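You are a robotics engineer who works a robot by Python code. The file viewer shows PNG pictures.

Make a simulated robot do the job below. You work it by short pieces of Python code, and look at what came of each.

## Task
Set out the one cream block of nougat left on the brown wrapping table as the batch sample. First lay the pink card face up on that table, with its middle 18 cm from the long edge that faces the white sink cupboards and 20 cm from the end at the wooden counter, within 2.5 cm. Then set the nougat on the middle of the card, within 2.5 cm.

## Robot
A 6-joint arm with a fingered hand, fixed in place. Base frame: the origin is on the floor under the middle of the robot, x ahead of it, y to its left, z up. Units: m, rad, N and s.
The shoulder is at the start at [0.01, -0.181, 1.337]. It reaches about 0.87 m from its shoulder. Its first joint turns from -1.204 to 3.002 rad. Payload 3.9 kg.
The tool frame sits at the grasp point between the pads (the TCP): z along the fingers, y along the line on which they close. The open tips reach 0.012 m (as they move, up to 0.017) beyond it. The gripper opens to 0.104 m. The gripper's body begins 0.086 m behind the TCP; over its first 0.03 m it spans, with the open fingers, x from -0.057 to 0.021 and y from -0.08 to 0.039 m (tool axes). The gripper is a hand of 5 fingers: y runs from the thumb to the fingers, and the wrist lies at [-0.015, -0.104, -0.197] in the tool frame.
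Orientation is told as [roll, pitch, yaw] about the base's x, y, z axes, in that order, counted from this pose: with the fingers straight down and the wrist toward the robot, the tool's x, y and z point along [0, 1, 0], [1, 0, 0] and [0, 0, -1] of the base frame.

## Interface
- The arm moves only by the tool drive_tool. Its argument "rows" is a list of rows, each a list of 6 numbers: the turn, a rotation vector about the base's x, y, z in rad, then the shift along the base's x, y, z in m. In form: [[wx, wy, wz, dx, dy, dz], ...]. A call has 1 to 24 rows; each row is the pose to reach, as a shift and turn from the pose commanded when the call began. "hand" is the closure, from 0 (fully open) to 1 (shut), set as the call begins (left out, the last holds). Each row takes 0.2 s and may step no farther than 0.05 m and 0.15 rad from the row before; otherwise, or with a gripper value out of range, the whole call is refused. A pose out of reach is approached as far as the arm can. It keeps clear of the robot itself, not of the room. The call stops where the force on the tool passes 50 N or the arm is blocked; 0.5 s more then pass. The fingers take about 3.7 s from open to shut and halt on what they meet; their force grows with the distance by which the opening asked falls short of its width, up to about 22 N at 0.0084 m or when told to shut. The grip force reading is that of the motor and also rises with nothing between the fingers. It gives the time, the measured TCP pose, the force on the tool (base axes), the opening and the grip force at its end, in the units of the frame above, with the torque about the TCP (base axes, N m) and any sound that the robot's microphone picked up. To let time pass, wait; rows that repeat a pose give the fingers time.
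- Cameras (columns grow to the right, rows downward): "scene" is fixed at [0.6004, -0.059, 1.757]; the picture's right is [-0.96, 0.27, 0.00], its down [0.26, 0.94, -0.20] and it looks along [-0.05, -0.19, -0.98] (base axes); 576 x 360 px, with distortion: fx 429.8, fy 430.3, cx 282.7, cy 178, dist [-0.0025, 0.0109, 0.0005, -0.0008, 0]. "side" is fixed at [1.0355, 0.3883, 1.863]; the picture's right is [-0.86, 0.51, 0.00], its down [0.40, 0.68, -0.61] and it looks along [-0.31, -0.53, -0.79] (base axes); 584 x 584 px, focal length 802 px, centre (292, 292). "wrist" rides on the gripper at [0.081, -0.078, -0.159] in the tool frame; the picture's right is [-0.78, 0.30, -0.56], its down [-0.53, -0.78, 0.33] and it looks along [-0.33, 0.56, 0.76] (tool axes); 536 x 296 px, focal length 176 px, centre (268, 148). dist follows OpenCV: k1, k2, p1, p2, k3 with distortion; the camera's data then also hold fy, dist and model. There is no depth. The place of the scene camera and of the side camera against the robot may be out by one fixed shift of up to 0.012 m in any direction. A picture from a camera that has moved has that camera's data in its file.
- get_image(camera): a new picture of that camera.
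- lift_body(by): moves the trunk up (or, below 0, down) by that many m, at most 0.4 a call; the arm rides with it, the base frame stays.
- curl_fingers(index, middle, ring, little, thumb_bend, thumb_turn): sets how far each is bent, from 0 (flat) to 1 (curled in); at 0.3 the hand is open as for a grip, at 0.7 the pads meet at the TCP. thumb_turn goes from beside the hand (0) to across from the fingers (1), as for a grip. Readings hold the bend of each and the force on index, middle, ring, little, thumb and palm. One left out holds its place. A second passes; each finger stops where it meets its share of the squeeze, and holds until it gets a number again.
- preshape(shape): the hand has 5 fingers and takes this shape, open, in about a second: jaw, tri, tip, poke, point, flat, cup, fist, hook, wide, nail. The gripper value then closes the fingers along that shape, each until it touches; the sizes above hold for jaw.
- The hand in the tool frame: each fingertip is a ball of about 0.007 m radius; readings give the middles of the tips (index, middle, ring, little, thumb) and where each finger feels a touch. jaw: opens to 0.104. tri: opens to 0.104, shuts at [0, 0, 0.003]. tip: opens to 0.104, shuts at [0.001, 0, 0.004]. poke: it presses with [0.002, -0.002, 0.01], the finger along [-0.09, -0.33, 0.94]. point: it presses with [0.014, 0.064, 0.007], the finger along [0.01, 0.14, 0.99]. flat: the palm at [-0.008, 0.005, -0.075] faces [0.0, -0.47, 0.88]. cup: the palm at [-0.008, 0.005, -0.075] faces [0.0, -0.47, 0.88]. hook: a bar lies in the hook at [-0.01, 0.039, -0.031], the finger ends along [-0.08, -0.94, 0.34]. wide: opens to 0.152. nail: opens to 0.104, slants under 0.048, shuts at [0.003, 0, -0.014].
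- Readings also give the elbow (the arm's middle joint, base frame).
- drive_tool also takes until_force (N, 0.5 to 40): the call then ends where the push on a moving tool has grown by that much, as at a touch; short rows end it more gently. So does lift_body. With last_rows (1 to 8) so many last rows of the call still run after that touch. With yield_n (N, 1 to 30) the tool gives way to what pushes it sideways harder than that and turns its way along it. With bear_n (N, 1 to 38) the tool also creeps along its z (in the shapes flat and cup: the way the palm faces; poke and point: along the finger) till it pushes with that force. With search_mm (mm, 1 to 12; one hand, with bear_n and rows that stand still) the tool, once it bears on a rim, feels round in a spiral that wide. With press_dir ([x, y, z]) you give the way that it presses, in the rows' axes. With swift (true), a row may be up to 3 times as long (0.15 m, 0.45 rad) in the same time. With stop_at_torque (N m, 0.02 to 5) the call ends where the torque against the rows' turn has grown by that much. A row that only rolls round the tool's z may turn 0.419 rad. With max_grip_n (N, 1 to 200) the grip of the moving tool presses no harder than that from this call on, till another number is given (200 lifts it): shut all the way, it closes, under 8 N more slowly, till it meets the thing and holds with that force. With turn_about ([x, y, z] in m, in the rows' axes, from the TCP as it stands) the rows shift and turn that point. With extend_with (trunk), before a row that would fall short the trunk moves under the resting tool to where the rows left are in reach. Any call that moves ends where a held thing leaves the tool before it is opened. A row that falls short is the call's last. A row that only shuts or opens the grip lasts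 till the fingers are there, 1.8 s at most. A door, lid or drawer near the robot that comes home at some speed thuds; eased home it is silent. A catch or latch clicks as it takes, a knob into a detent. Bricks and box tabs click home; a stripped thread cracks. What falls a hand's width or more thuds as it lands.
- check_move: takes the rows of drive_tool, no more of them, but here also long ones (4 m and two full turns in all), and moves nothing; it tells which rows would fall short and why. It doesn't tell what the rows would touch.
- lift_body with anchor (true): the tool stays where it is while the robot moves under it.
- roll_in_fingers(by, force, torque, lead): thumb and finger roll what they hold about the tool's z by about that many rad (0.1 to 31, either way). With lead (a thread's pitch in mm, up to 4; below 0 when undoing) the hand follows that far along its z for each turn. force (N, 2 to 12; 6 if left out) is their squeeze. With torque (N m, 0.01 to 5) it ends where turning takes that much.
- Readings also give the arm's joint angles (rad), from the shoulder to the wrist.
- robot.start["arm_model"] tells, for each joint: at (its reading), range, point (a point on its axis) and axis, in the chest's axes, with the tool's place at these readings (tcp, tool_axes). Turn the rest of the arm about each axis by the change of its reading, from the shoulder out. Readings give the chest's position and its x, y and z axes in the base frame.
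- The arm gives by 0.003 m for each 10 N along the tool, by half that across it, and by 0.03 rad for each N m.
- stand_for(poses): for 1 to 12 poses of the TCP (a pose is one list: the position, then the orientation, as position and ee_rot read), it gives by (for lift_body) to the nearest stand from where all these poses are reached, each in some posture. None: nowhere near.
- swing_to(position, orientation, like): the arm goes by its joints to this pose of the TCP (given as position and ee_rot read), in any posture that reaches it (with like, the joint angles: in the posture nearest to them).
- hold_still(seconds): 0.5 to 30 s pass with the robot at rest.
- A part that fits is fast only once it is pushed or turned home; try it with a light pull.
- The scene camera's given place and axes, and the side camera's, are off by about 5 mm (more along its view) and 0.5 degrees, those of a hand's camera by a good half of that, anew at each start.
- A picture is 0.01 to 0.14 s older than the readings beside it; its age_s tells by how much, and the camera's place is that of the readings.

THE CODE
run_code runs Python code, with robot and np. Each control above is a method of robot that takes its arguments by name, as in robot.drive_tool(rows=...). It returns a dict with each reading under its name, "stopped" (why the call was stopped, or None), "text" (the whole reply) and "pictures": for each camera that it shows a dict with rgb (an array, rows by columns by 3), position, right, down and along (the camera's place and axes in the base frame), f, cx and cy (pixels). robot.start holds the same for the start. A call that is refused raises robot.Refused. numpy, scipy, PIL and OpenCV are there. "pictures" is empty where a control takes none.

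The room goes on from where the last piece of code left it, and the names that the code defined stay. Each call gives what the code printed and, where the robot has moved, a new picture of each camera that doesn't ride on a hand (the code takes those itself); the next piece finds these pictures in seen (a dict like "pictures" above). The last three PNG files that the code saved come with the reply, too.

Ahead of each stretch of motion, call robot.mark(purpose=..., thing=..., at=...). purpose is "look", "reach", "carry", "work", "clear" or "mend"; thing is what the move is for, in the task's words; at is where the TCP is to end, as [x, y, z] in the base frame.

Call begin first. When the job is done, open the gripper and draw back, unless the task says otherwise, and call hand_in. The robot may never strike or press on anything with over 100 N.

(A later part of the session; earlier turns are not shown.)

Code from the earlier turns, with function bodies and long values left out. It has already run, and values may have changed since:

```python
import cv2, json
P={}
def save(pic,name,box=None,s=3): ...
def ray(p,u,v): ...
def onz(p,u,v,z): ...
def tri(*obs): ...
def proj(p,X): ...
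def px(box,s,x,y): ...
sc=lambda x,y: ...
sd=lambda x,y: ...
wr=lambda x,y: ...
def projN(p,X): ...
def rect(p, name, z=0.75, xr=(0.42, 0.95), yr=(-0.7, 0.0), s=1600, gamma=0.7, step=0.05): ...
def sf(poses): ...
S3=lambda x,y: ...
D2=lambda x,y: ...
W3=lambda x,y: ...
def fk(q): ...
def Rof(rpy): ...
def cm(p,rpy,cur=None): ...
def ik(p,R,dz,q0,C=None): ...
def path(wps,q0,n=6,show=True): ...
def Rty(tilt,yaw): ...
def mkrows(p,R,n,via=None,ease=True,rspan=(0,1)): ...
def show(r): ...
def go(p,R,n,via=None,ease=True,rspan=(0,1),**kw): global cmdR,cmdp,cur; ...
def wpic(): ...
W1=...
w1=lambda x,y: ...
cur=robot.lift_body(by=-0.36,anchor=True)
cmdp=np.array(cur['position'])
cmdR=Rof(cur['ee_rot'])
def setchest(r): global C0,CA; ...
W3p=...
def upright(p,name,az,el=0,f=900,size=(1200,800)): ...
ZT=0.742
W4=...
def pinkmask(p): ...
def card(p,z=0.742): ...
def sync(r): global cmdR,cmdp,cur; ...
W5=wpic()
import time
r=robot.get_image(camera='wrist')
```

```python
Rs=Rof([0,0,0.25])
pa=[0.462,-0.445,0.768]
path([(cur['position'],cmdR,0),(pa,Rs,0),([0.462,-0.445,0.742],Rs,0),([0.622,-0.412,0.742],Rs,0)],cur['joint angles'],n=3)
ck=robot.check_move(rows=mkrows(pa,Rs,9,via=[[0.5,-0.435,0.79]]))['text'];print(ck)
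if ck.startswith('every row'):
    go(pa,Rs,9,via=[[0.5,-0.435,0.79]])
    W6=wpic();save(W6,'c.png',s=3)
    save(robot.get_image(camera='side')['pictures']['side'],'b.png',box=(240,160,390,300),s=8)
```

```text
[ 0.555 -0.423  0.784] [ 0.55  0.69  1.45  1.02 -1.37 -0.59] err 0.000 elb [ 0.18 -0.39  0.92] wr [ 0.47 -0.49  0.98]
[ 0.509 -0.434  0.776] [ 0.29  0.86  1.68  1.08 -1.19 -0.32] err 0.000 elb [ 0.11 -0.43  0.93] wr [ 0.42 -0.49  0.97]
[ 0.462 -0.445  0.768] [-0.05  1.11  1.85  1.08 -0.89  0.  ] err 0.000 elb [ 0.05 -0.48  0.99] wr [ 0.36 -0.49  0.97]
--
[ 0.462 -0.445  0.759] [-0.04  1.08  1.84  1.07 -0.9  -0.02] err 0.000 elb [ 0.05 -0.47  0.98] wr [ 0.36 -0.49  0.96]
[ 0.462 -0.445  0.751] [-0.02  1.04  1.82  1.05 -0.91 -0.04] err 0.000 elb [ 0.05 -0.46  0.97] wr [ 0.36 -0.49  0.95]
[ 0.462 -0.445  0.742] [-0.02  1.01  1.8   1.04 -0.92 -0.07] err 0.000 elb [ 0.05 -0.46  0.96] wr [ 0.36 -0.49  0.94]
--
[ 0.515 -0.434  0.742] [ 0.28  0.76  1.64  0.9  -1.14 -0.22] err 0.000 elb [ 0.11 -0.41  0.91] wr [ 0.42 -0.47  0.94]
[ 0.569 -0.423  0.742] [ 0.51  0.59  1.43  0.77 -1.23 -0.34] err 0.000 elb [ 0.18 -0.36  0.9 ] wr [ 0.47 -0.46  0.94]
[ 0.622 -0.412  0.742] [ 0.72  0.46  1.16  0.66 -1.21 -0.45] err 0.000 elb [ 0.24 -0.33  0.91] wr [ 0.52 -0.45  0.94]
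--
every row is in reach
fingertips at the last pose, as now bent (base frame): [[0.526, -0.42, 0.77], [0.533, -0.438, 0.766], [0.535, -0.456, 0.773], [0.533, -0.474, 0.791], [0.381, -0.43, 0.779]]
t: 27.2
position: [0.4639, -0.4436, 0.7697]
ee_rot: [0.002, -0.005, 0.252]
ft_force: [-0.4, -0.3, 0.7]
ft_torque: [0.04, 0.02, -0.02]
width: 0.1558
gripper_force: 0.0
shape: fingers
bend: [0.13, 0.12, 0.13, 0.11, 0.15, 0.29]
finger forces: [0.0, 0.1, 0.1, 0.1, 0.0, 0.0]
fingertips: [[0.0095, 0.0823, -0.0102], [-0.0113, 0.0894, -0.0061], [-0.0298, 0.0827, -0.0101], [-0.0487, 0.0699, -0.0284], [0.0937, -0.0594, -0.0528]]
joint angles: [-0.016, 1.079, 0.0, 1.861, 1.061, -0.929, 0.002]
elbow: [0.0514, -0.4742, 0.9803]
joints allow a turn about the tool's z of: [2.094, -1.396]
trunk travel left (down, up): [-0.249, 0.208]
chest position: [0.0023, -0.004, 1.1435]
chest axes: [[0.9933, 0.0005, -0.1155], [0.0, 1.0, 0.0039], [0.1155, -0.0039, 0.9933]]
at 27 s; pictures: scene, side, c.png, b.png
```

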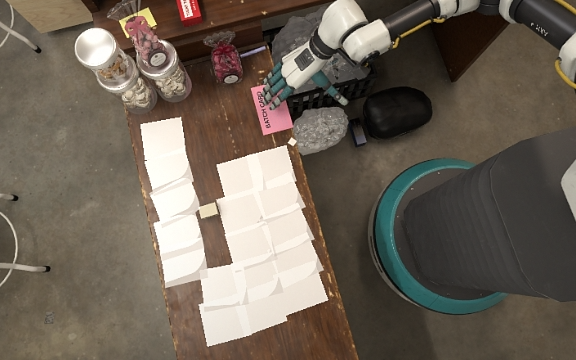

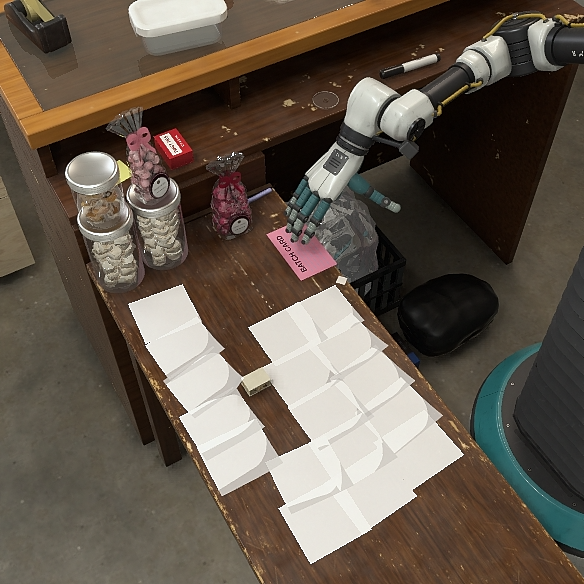

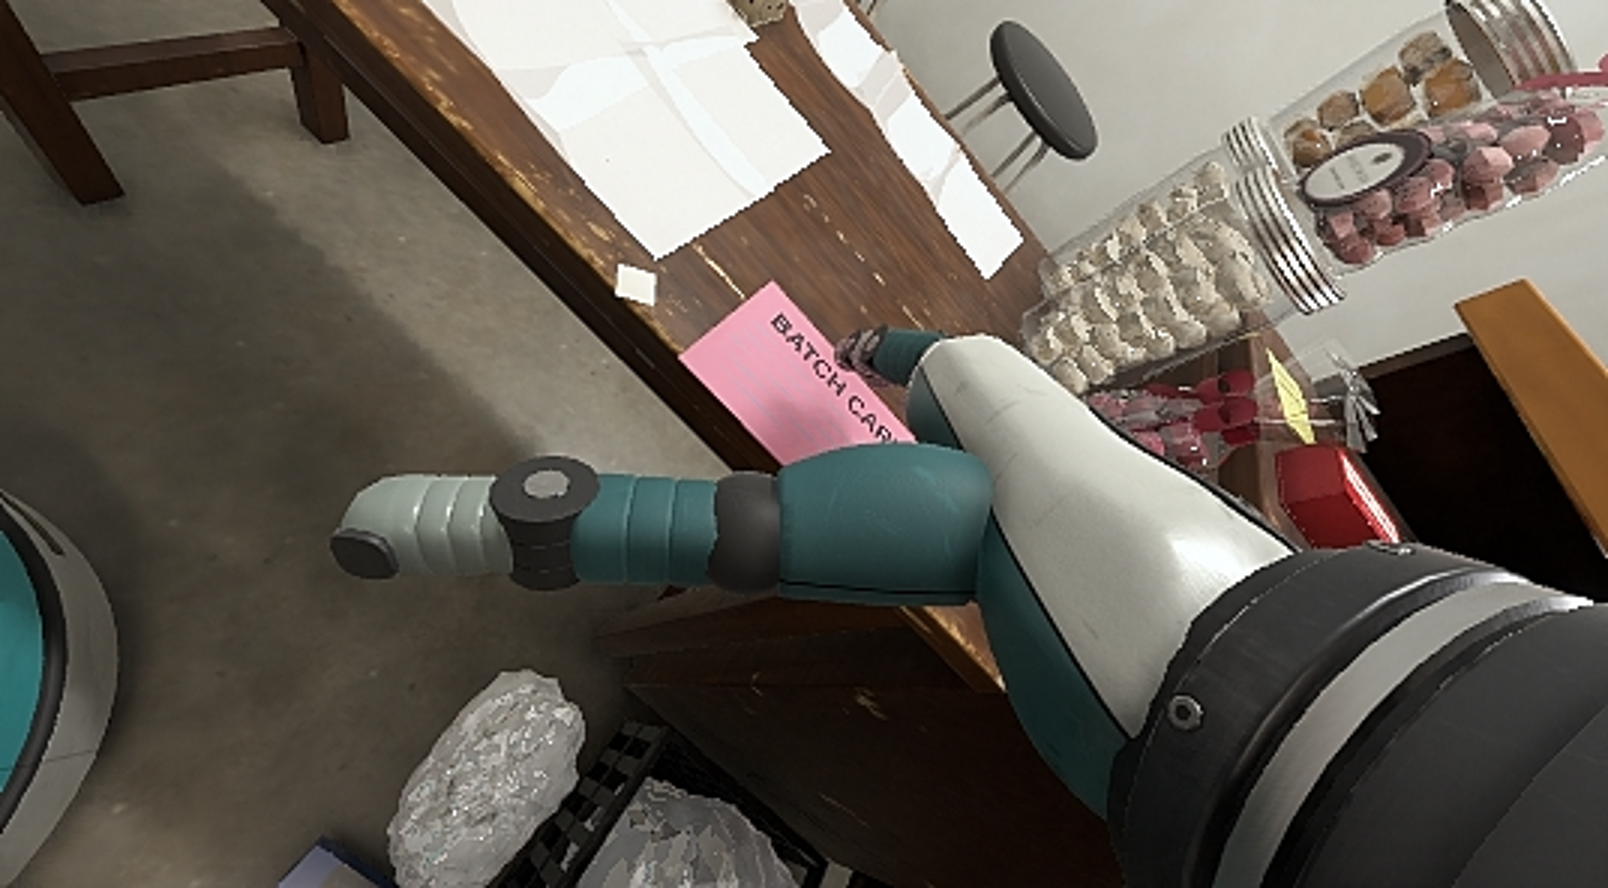

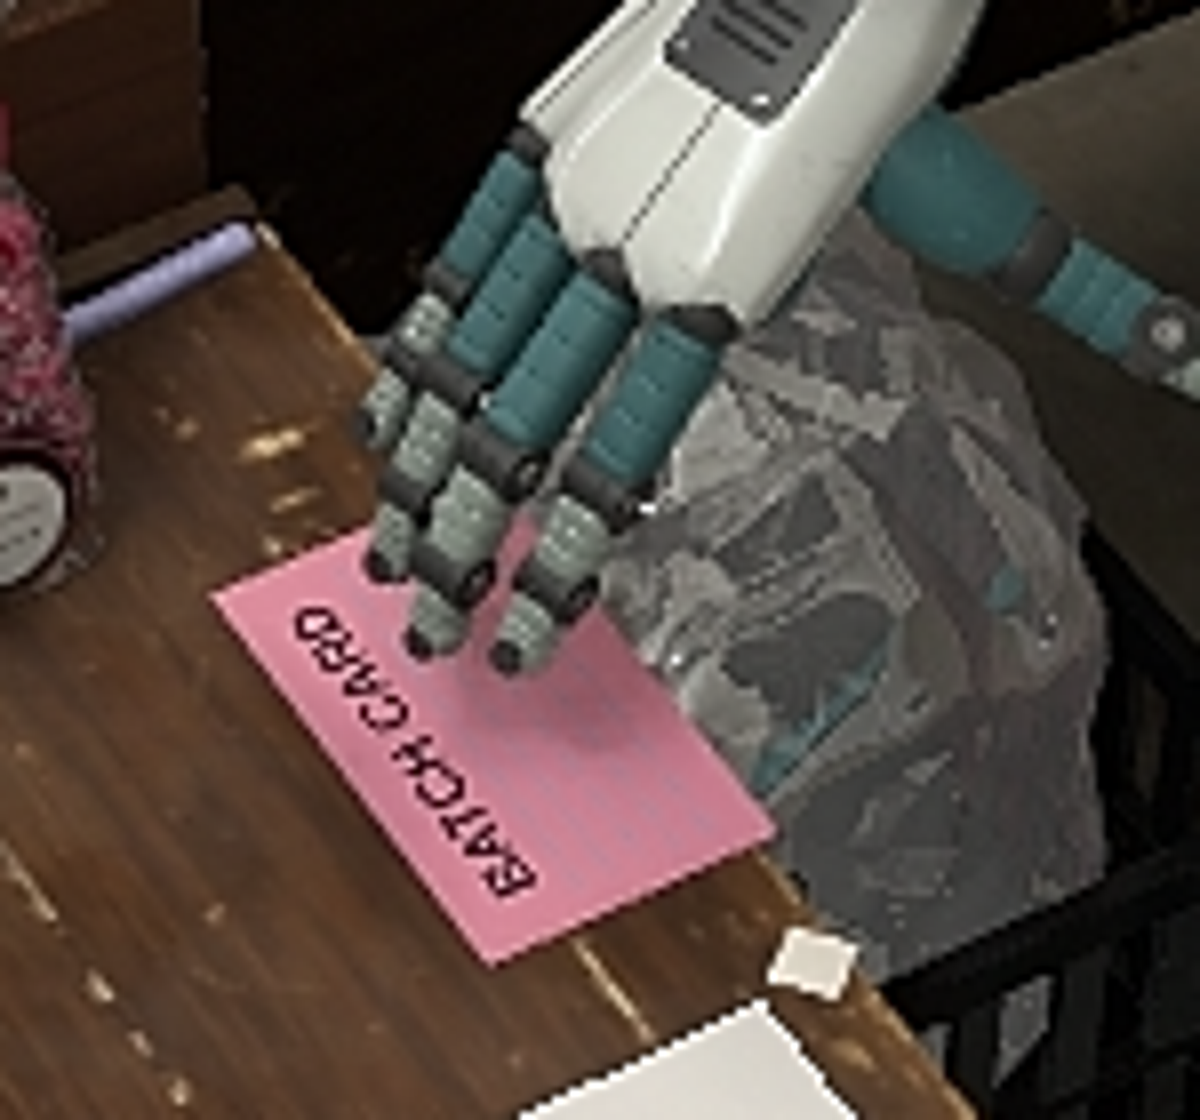

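```python
r=robot.curl_fingers(middle=0.07);print(r['bend'],r['fingertips'])
ft=np.array(r['fingertips']);c=ft[:3].mean(0)
tz=ZT+ft[:3,2].max()+0.007
pt=np.array([0.541,-0.427,0])-Rs@c;pt[2]=tz;print(pt)
robot.mark(purpose='reach',thing='pink card',at=[float(x) for x in pt])
go(pt+[0,0,0.010],Rs,3)
go(pt+[0,0,-0.010],Rs,10,ease=False,until_force=3.0)
W6=wpic();save(W6,'c.png',s=3)
save(robot.get_image(camera='side')['pictures']['side'],'b.png',box=(240,160,390,300),s=8)
```

```text
[0.13, 0.07, 0.13, 0.1, 0.05, 0.14] [[0.0095, 0.0823, -0.0102], [-0.0107, 0.0966, -0.0102], [-0.0298, 0.0827, -0.0101], [-0.0487, 0.0699, -0.0284], [0.1036, -0.0502, -0.0748]]
[ 0.454  -0.4386  0.7389]
t: 29.2
position: [0.4552, -0.4377, 0.75]
ee_rot: [0.002, -0.005, 0.252]
ft_force: [-0.2, 0.3, 0.2]
ft_torque: [-0.01, -0.02, 0.03]
width: 0.1604
gripper_force: 0.1
shape: fingers
bend: [0.13, 0.07, 0.13, 0.1, 0.02, 0.14]
finger forces: [0.0, 0.0, 0.0, 0.1, 0.0, 0.0]
fingertips: [[0.0095, 0.0823, -0.0102], [-0.0107, 0.0966, -0.0102], [-0.0298, 0.0827, -0.0101], [-0.0487, 0.0699, -0.0284], [0.1036, -0.0502, -0.0748]]
joint angles: [-0.056, 1.045, 0.0, 1.866, 1.019, -0.901, 0.0]
elbow: [0.0427, -0.4686, 0.9718]
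joints allow a turn about the tool's z of: [2.094, -1.396]
trunk travel left (down, up): [-0.249, 0.208]
chest position: [0.0023, -0.004, 1.1435]
chest axes: [[0.9933, 0.0005, -0.1155], [0.0, 1.0, 0.0039], [0.1155, -0.0039, 0.9933]]
t: 31.6
position: [0.4554, -0.4369, 0.7381]
ee_rot: [0.004, -0.011, 0.252]
ft_force: [1.3, -0.3, 2.1]
ft_torque: [0.06, -0.18, -0.04]
width: 0.1593
gripper_force: 1.7
shape: fingers
bend: [0.14, 0.08, 0.13, 0.1, 0.02, 0.14]
finger forces: [1.8, 0.4, 0.1, 0.1, 0.0, 0.0]
fingertips: [[0.0107, 0.0812, -0.0101], [-0.0103, 0.0964, -0.0114], [-0.0307, 0.0836, -0.0109], [-0.0487, 0.0699, -0.0284], [0.1036, -0.0502, -0.0748]]
touch: [[0.0102, 0.0806, -0.0042], [-0.0111, 0.0964, -0.004], -, -, -]
joint angles: [-0.047, 0.998, 0.0, 1.841, 0.998, -0.902, -0.035]
elbow: [0.0413, -0.4594, 0.9561]
joints allow a turn about the tool's z of: [2.269, -1.396]
trunk travel left (down, up): [-0.249, 0.208]
chest position: [0.0023, -0.0038, 1.1435]
chest axes: [[0.9933, 0.0005, -0.1155], [-0.0001, 1.0, 0.0038], [0.1155, -0.0037, 0.9933]]
stopped in row 9: the force on the tool changed by as much as was asked; the commanded pose now lies on the row's line, as far along as the tool got
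at 32 s; pictures: scene, side, c.png, b.png
```

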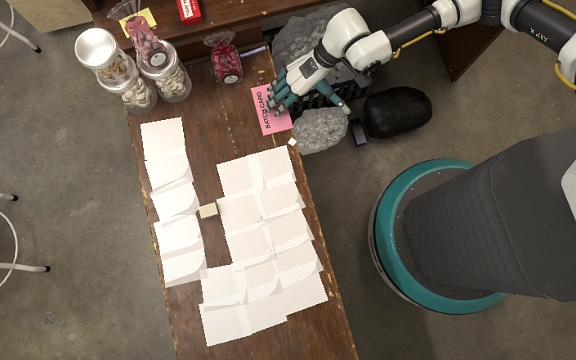

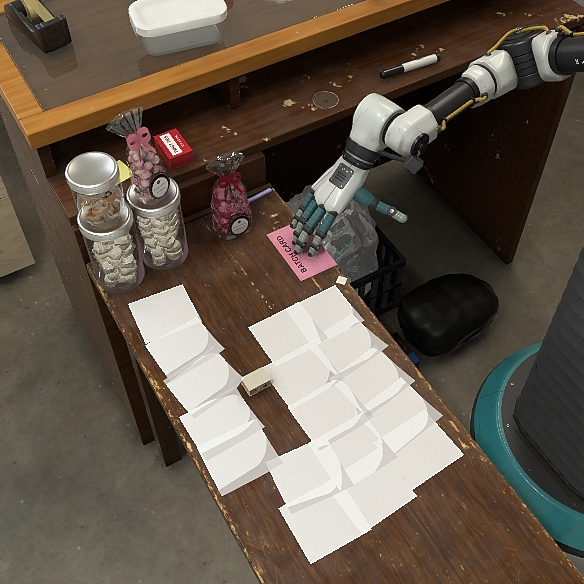

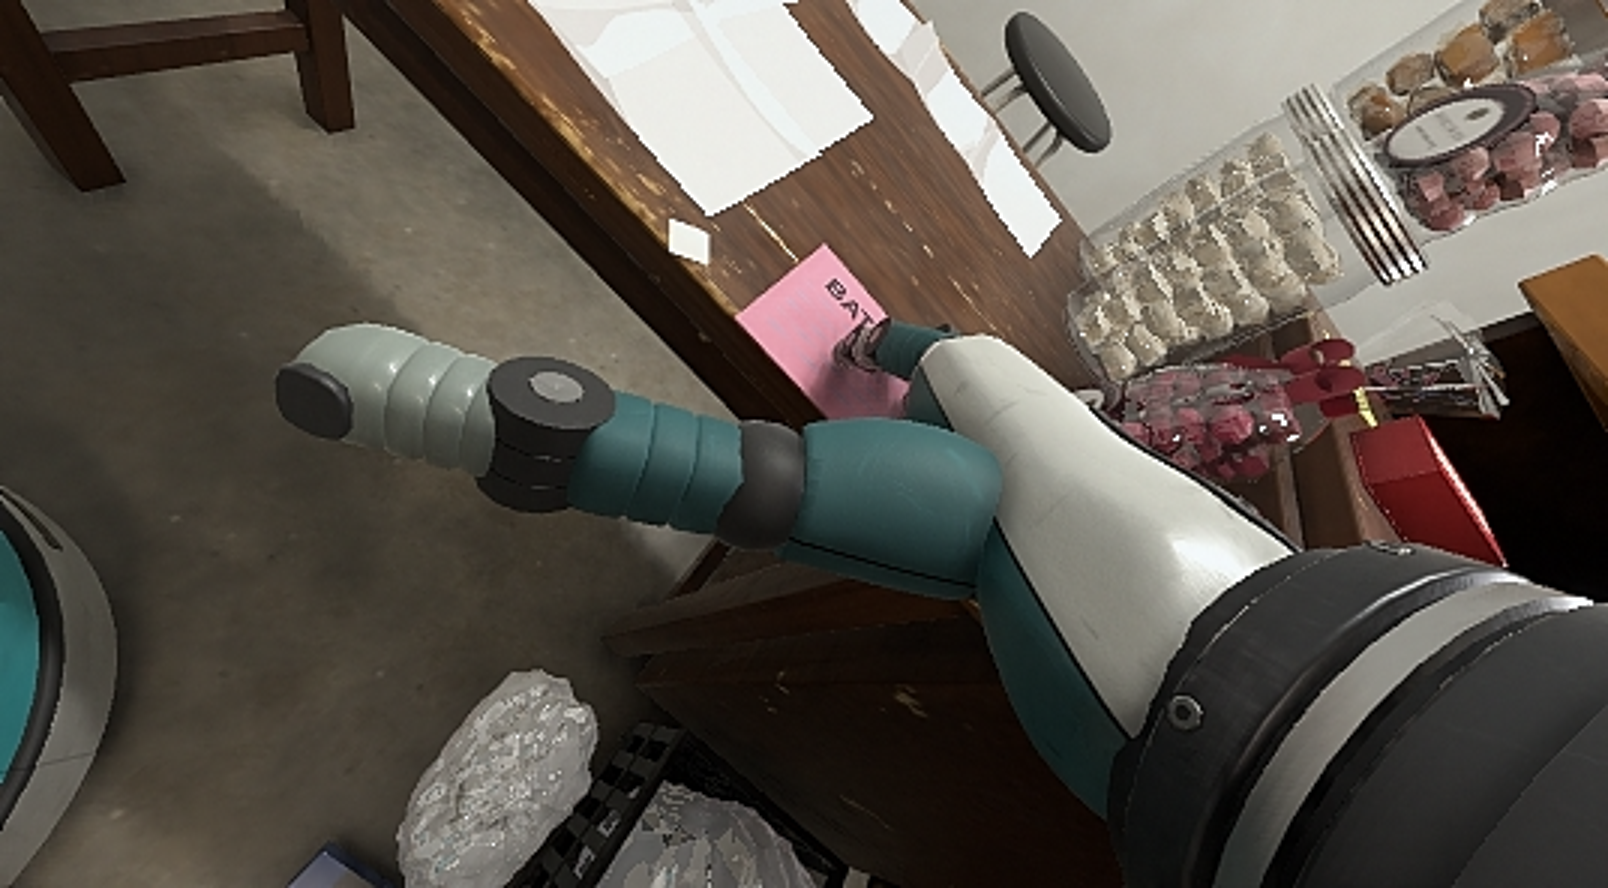

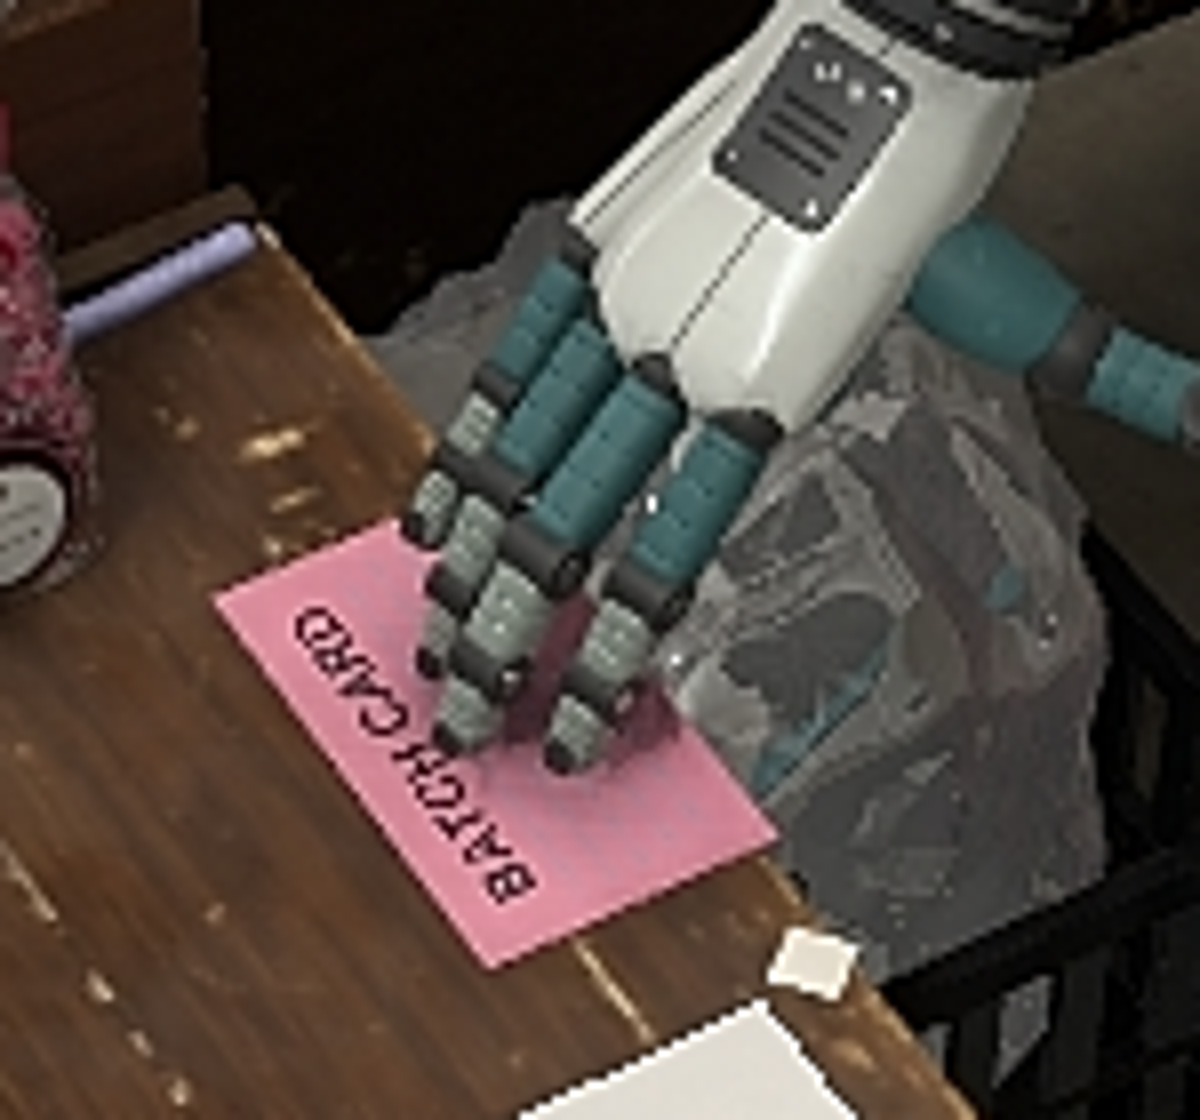

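```python
sync(cur)
ps=cmdp.copy();Rs=cmdR.copy()
pe=ps+[0.159,0.032,0]
robot.mark(purpose='carry',thing='pink card',at=[float(x) for x in pe])
go(ps+[0.025,0.004,0],Rs,7,bear_n=4,press_dir=[0,0,-1])
print(card(cur['pictures']['side']) if cur['pictures'] else '')
W7=wpic();save(W7,'c.png',s=3)
sp=robot.get_image(camera='side')['pictures']['side'];print(card(sp));save(sp,'b.png',box=(240,160,390,300),s=8)
```

```text
t: 33.6
position: [0.4797, -0.4326, 0.7366]
ee_rot: [0.001, -0.016, 0.254]
ft_force: [0.1, 0.8, 4.9]
ft_torque: [-0.01, -0.35, -0.02]
width: 0.1618
gripper_force: 2.3
shape: fingers
bend: [0.11, 0.07, 0.14, 0.1, 0.02, 0.14]
finger forces: [0.0, 1.4, 2.5, 0.0, 0.0, 0.1]
fingertips: [[0.0073, 0.0841, -0.0121], [-0.011, 0.0955, -0.0095], [-0.0295, 0.081, -0.0092], [-0.0487, 0.0699, -0.0284], [0.1036, -0.0502, -0.0748]]
touch: [-, [-0.0107, 0.0956, -0.0038], [-0.0299, 0.0815, -0.0041], -, -]
joint angles: [0.098, 0.869, 0.0, 1.768, 0.946, -1.023, -0.12]
elbow: [0.0652, -0.4347, 0.9261]
joints allow a turn about the tool's z of: [2.443, -1.396]
trunk travel left (down, up): [-0.249, 0.208]
chest position: [0.0007, -0.0043, 1.1438]
chest axes: [[0.9933, 0.0004, -0.1151], [0.0, 1.0, 0.0034], [0.1151, -0.0033, 0.9933]]

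[ 558.1 -428.4  126.5   75.8   88.8]
at 34 s; pictures: scene, side, c.png, b.png
```

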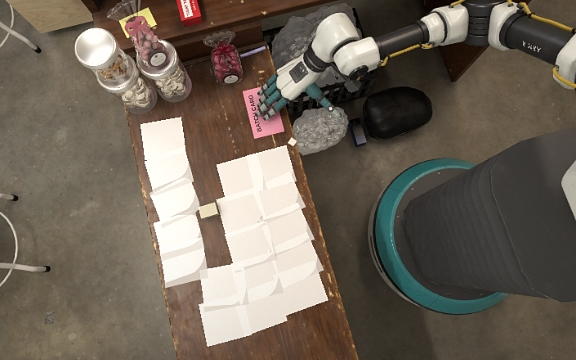

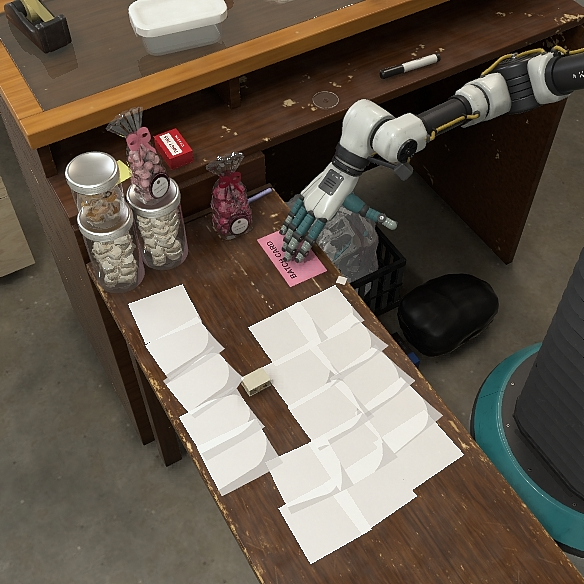

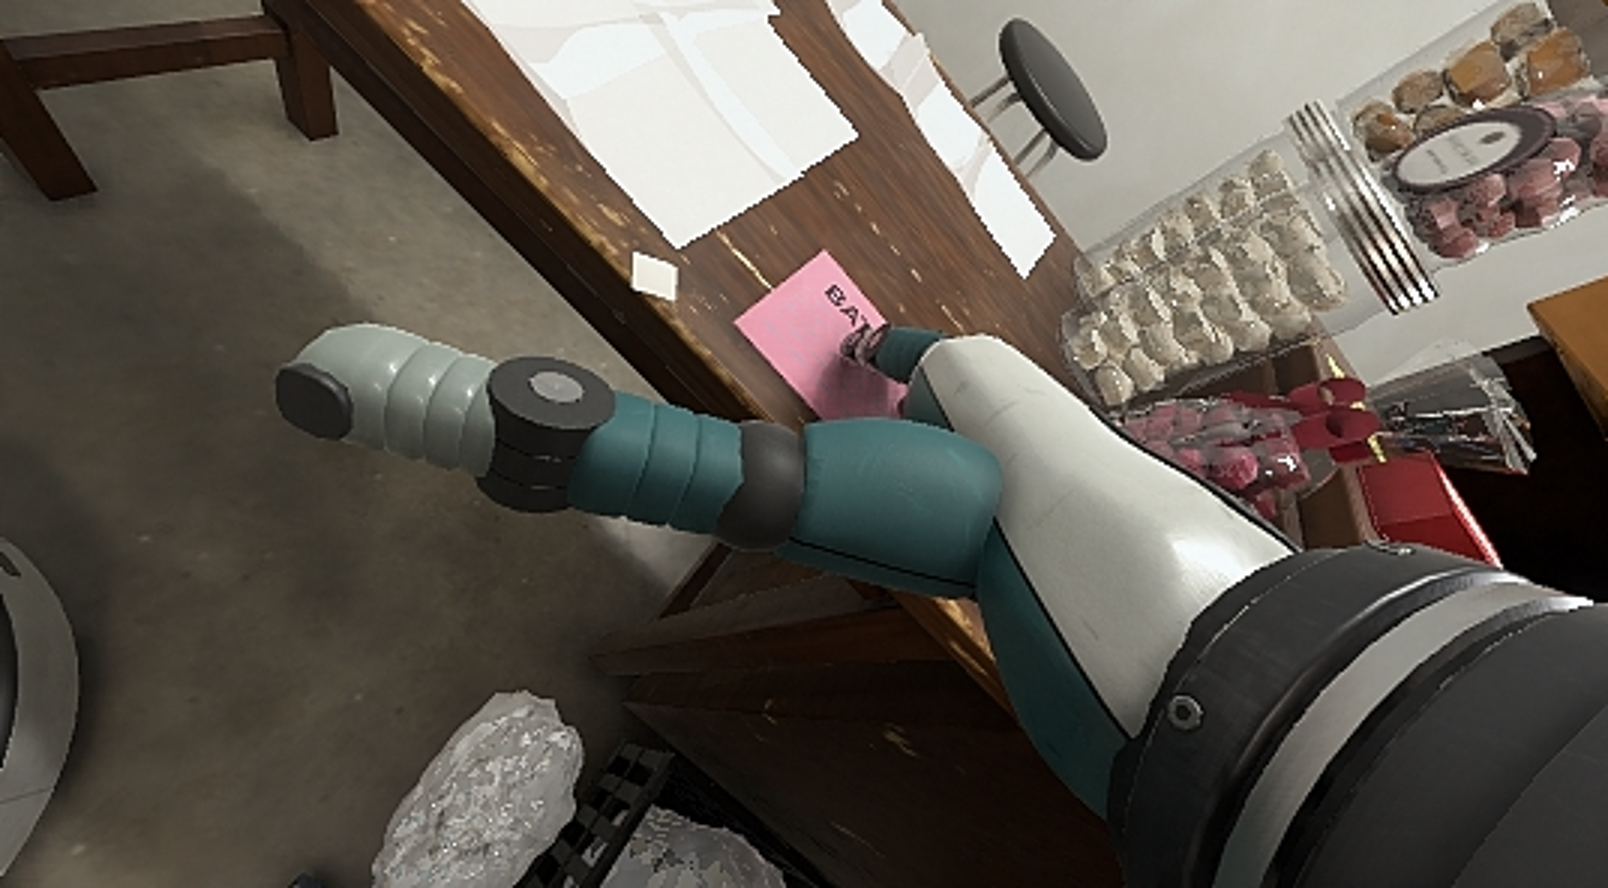

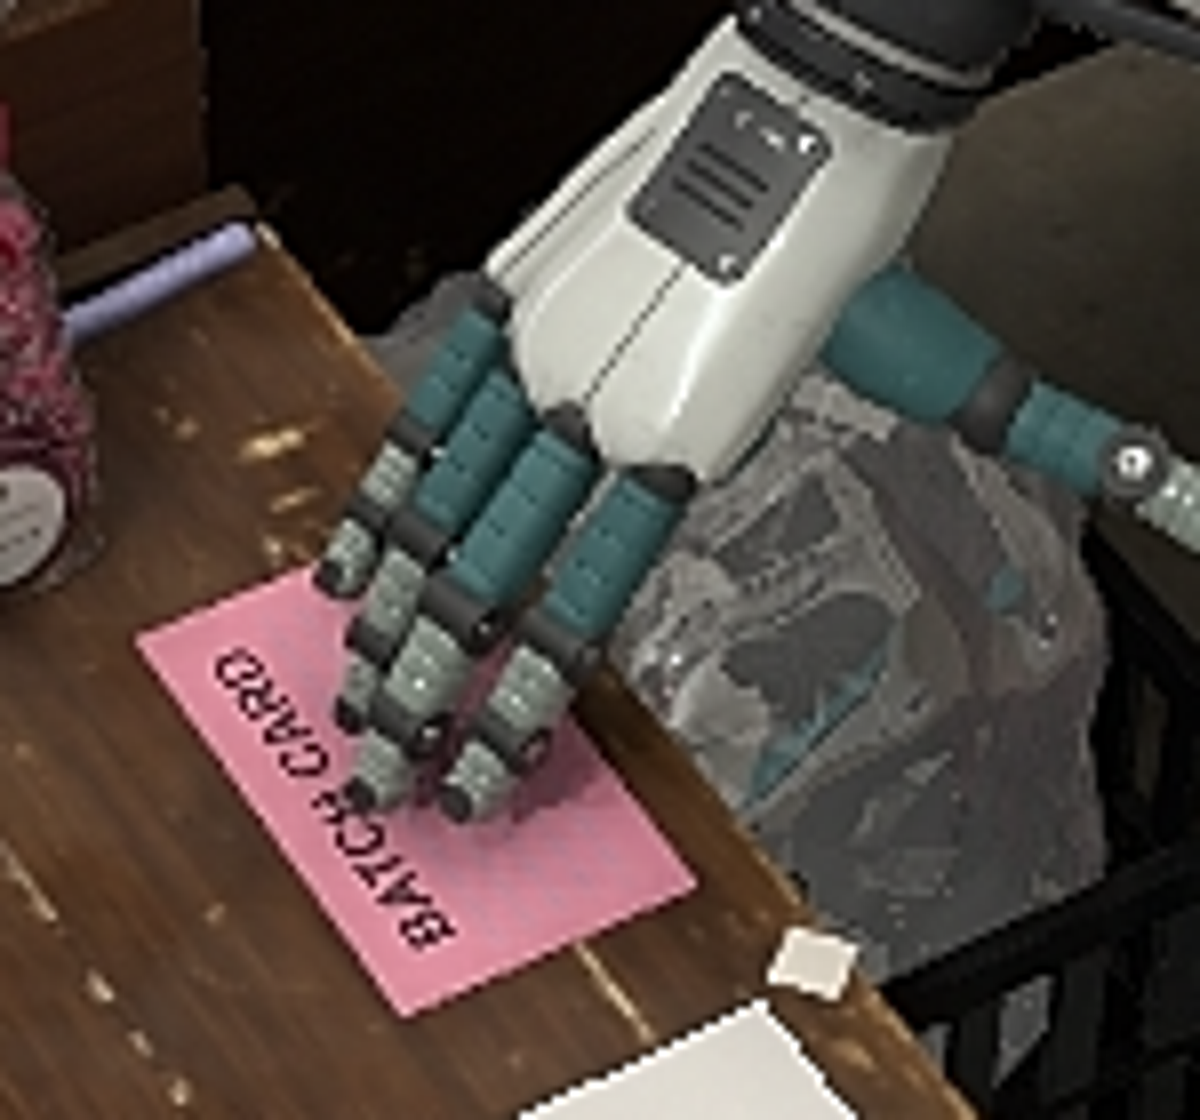

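```python
pe=cmdp+[0.1355,0.028,0]
robot.mark(purpose='carry',thing='pink card',at=[float(x) for x in pe])
ck=robot.check_move(rows=mkrows(pe,cmdR,20))['text'];print(ck)
if ck.startswith('every row'):
    go(pe,cmdR,20,bear_n=4,press_dir=[0,0,-1])
    W8=wpic();save(W8,'c.png',s=3)
    sp=robot.get_image(camera='side')['pictures']['side'];print(card(sp));rect(sp,'b.png',z=0.742)
```

```text
every row is in reach
fingertips at the last pose, as now bent (base frame): [[0.695, -0.377, 0.747], [0.711, -0.392, 0.744], [0.701, -0.414, 0.744], [0.695, -0.436, 0.764], [0.541, -0.317, 0.81]]
t: 38.1
position: [0.6158, -0.4068, 0.7368]
ee_rot: [0.003, -0.016, 0.254]
ft_force: [0.8, -0.5, 3.2]
ft_torque: [0.11, -0.3, -0.05]
width: 0.1604
gripper_force: 1.9
shape: fingers
bend: [0.13, 0.06, 0.13, 0.1, 0.02, 0.14]
finger forces: [2.4, 0.1, 1.2, 0.0, 0.1, 0.1]
fingertips: [[0.009, 0.082, -0.0108], [-0.0114, 0.0991, -0.0141], [-0.0292, 0.0833, -0.0112], [-0.0487, 0.0699, -0.0284], [0.1036, -0.0502, -0.0748]]
touch: [[0.0088, 0.0818, -0.0053], -, [-0.0302, 0.083, -0.0048], -, -]
joint angles: [0.679, 0.454, 0.0, 1.216, 0.658, -1.203, -0.429]
elbow: [0.2269, -0.3262, 0.9048]
joints allow a turn about the tool's z of: [2.094, -0.524]
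trunk travel left (down, up): [-0.249, 0.208]
chest position: [0.0018, -0.0033, 1.1433]
chest axes: [[0.9932, 0.0004, -0.1162], [-0.0001, 1.0, 0.003], [0.1162, -0.003, 0.9932]]
[ 675.4 -360.5   45.2   76.2   86.6]
at 38 s; pictures: scene, side, c.png, b.png
```

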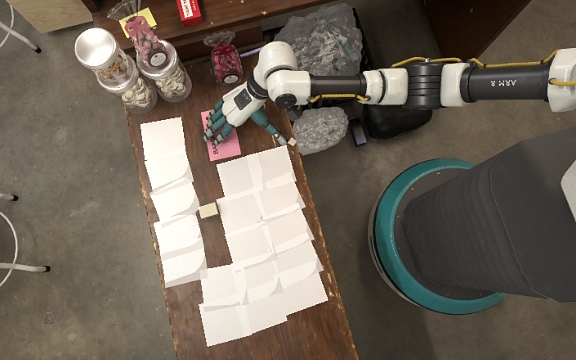

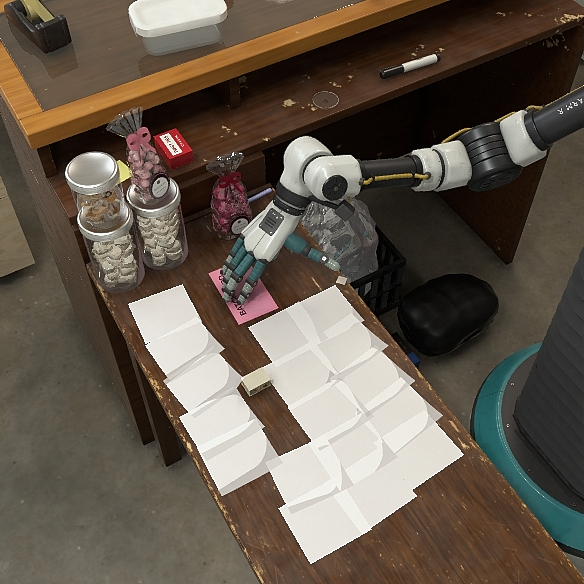

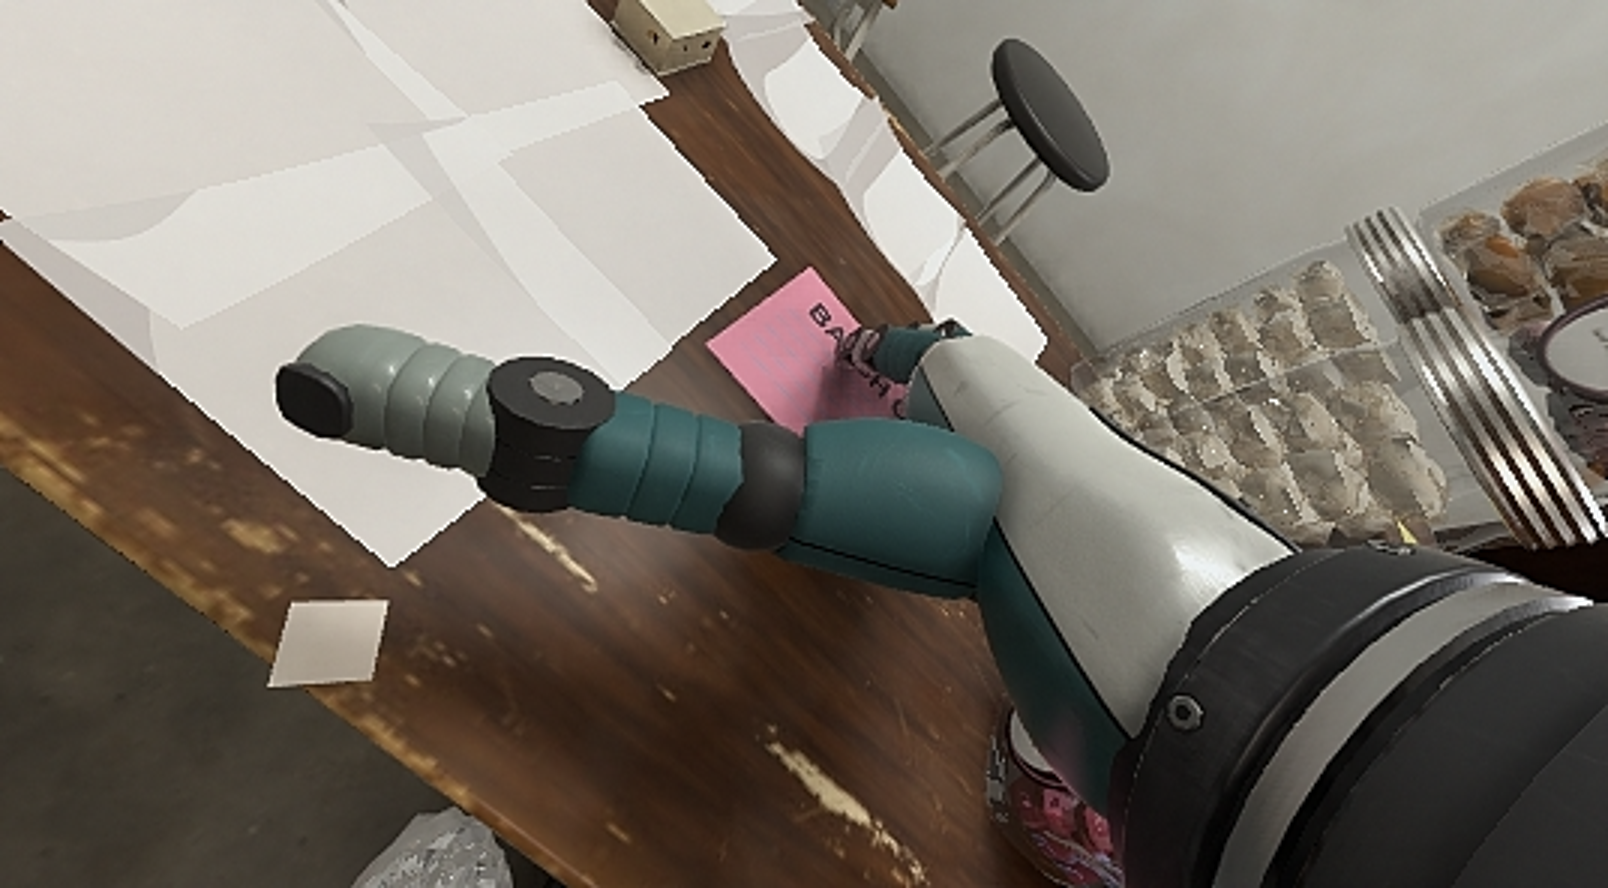

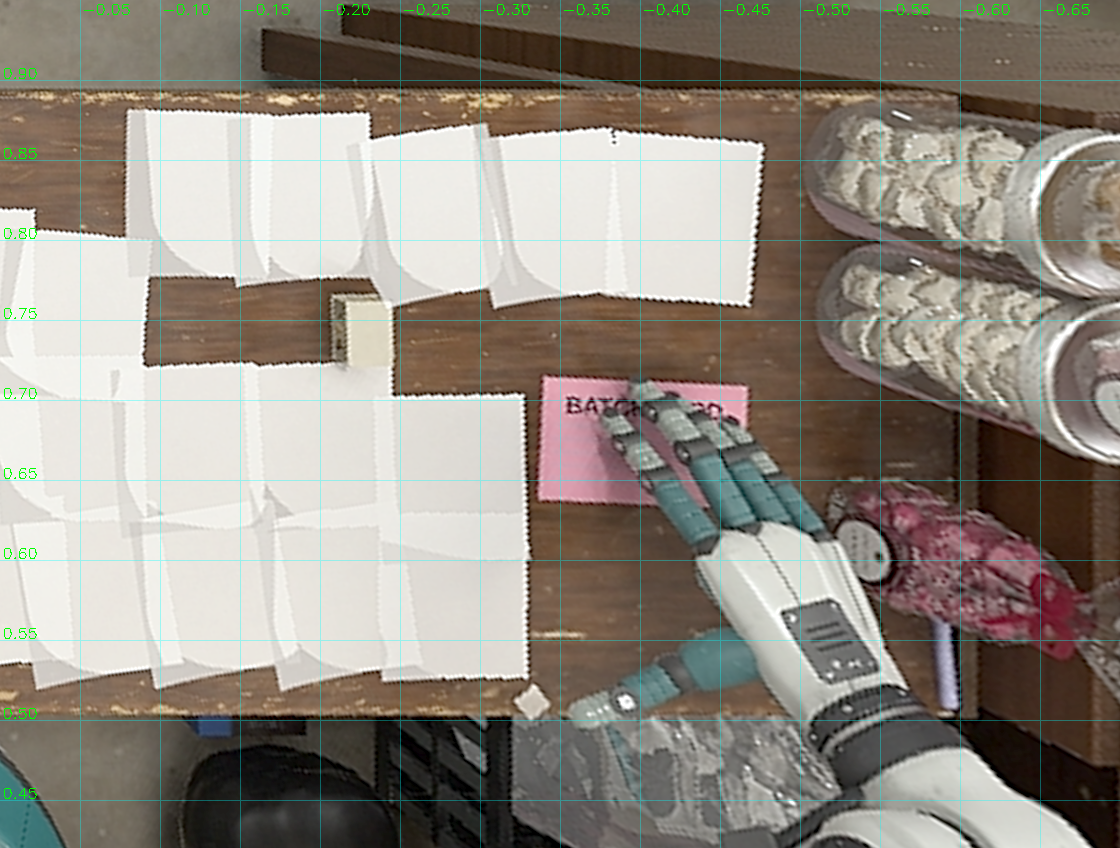

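```python
def card(p,z=0.742):
    m=pinkmask(p);vs,us=np.nonzero(m)
    X=np.array([onz(p,u,v,z)[:2] for u,v in zip(us,vs)]).astype('f4')
    X=X[(X[:,1]>-0.495)&(X[:,1]<-0.30)&(X[:,0]>0.58)&(X[:,0]<0.78)]
    r=cv2.minAreaRect(X*1000);return np.round(np.r_[r[0],r[1],r[2]],1)
print(card(sp))
pe=cmdp+[0.022,0.003,0]
robot.mark(purpose='carry',thing='pink card',at=[float(x) for x in pe])
ck=robot.check_move(rows=mkrows(pe,cmdR,8))['text'];print(ck)
if ck.startswith('every row'):
    go(pe,cmdR,8,bear_n=5,press_dir=[0,0,-1])
    W8=wpic();save(W8,'c.png',s=3)
    sp=robot.get_image(camera='side')['pictures']['side'];print(card(sp));rect(sp,'b.png',z=0.742)
```

```text
[ 673.5 -401.5  126.5   76.1   87.5]
every row is in reach
fingertips at the last pose, as now bent (base frame): [[0.714, -0.373, 0.745], [0.736, -0.39, 0.748], [0.725, -0.411, 0.745], [0.717, -0.433, 0.763], [0.563, -0.314, 0.809]]
t: 40.3
position: [0.6384, -0.4012, 0.7352]
ee_rot: [0.001, -0.014, 0.256]
ft_force: [0.8, -0.6, 3.8]
ft_torque: [0.0, -0.29, 0.04]
width: 0.1612
gripper_force: 1.4
shape: fingers
bend: [0.09, 0.07, 0.13, 0.1, 0.02, 0.14]
finger forces: [0.1, 0.8, 2.5, 0.1, 0.0, 0.1]
fingertips: [[0.0112, 0.0875, -0.0147], [-0.0112, 0.0971, -0.0113], [-0.0318, 0.0831, -0.0115], [-0.0487, 0.0699, -0.0284], [0.1036, -0.0502, -0.0748]]
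touch: [-, [-0.0105, 0.0963, -0.0048], [-0.0294, 0.0826, -0.0055], -, -]
joint angles: [0.773, 0.415, 0.0, 1.084, 0.623, -1.176, -0.48]
elbow: [0.2474, -0.3122, 0.9177]
joints allow a turn about the tool's z of: [1.92, -0.349]
trunk travel left (down, up): [-0.249, 0.208]
chest position: [0.002, -0.0032, 1.1433]
chest axes: [[0.9932, 0.0005, -0.1164], [-0.0001, 1.0, 0.0029], [0.1164, -0.0029, 0.9932]]
[ 691.1 -399.3  127.    76.2   86.1]
at 41 s; pictures: scene, side, c.png, b.png
```

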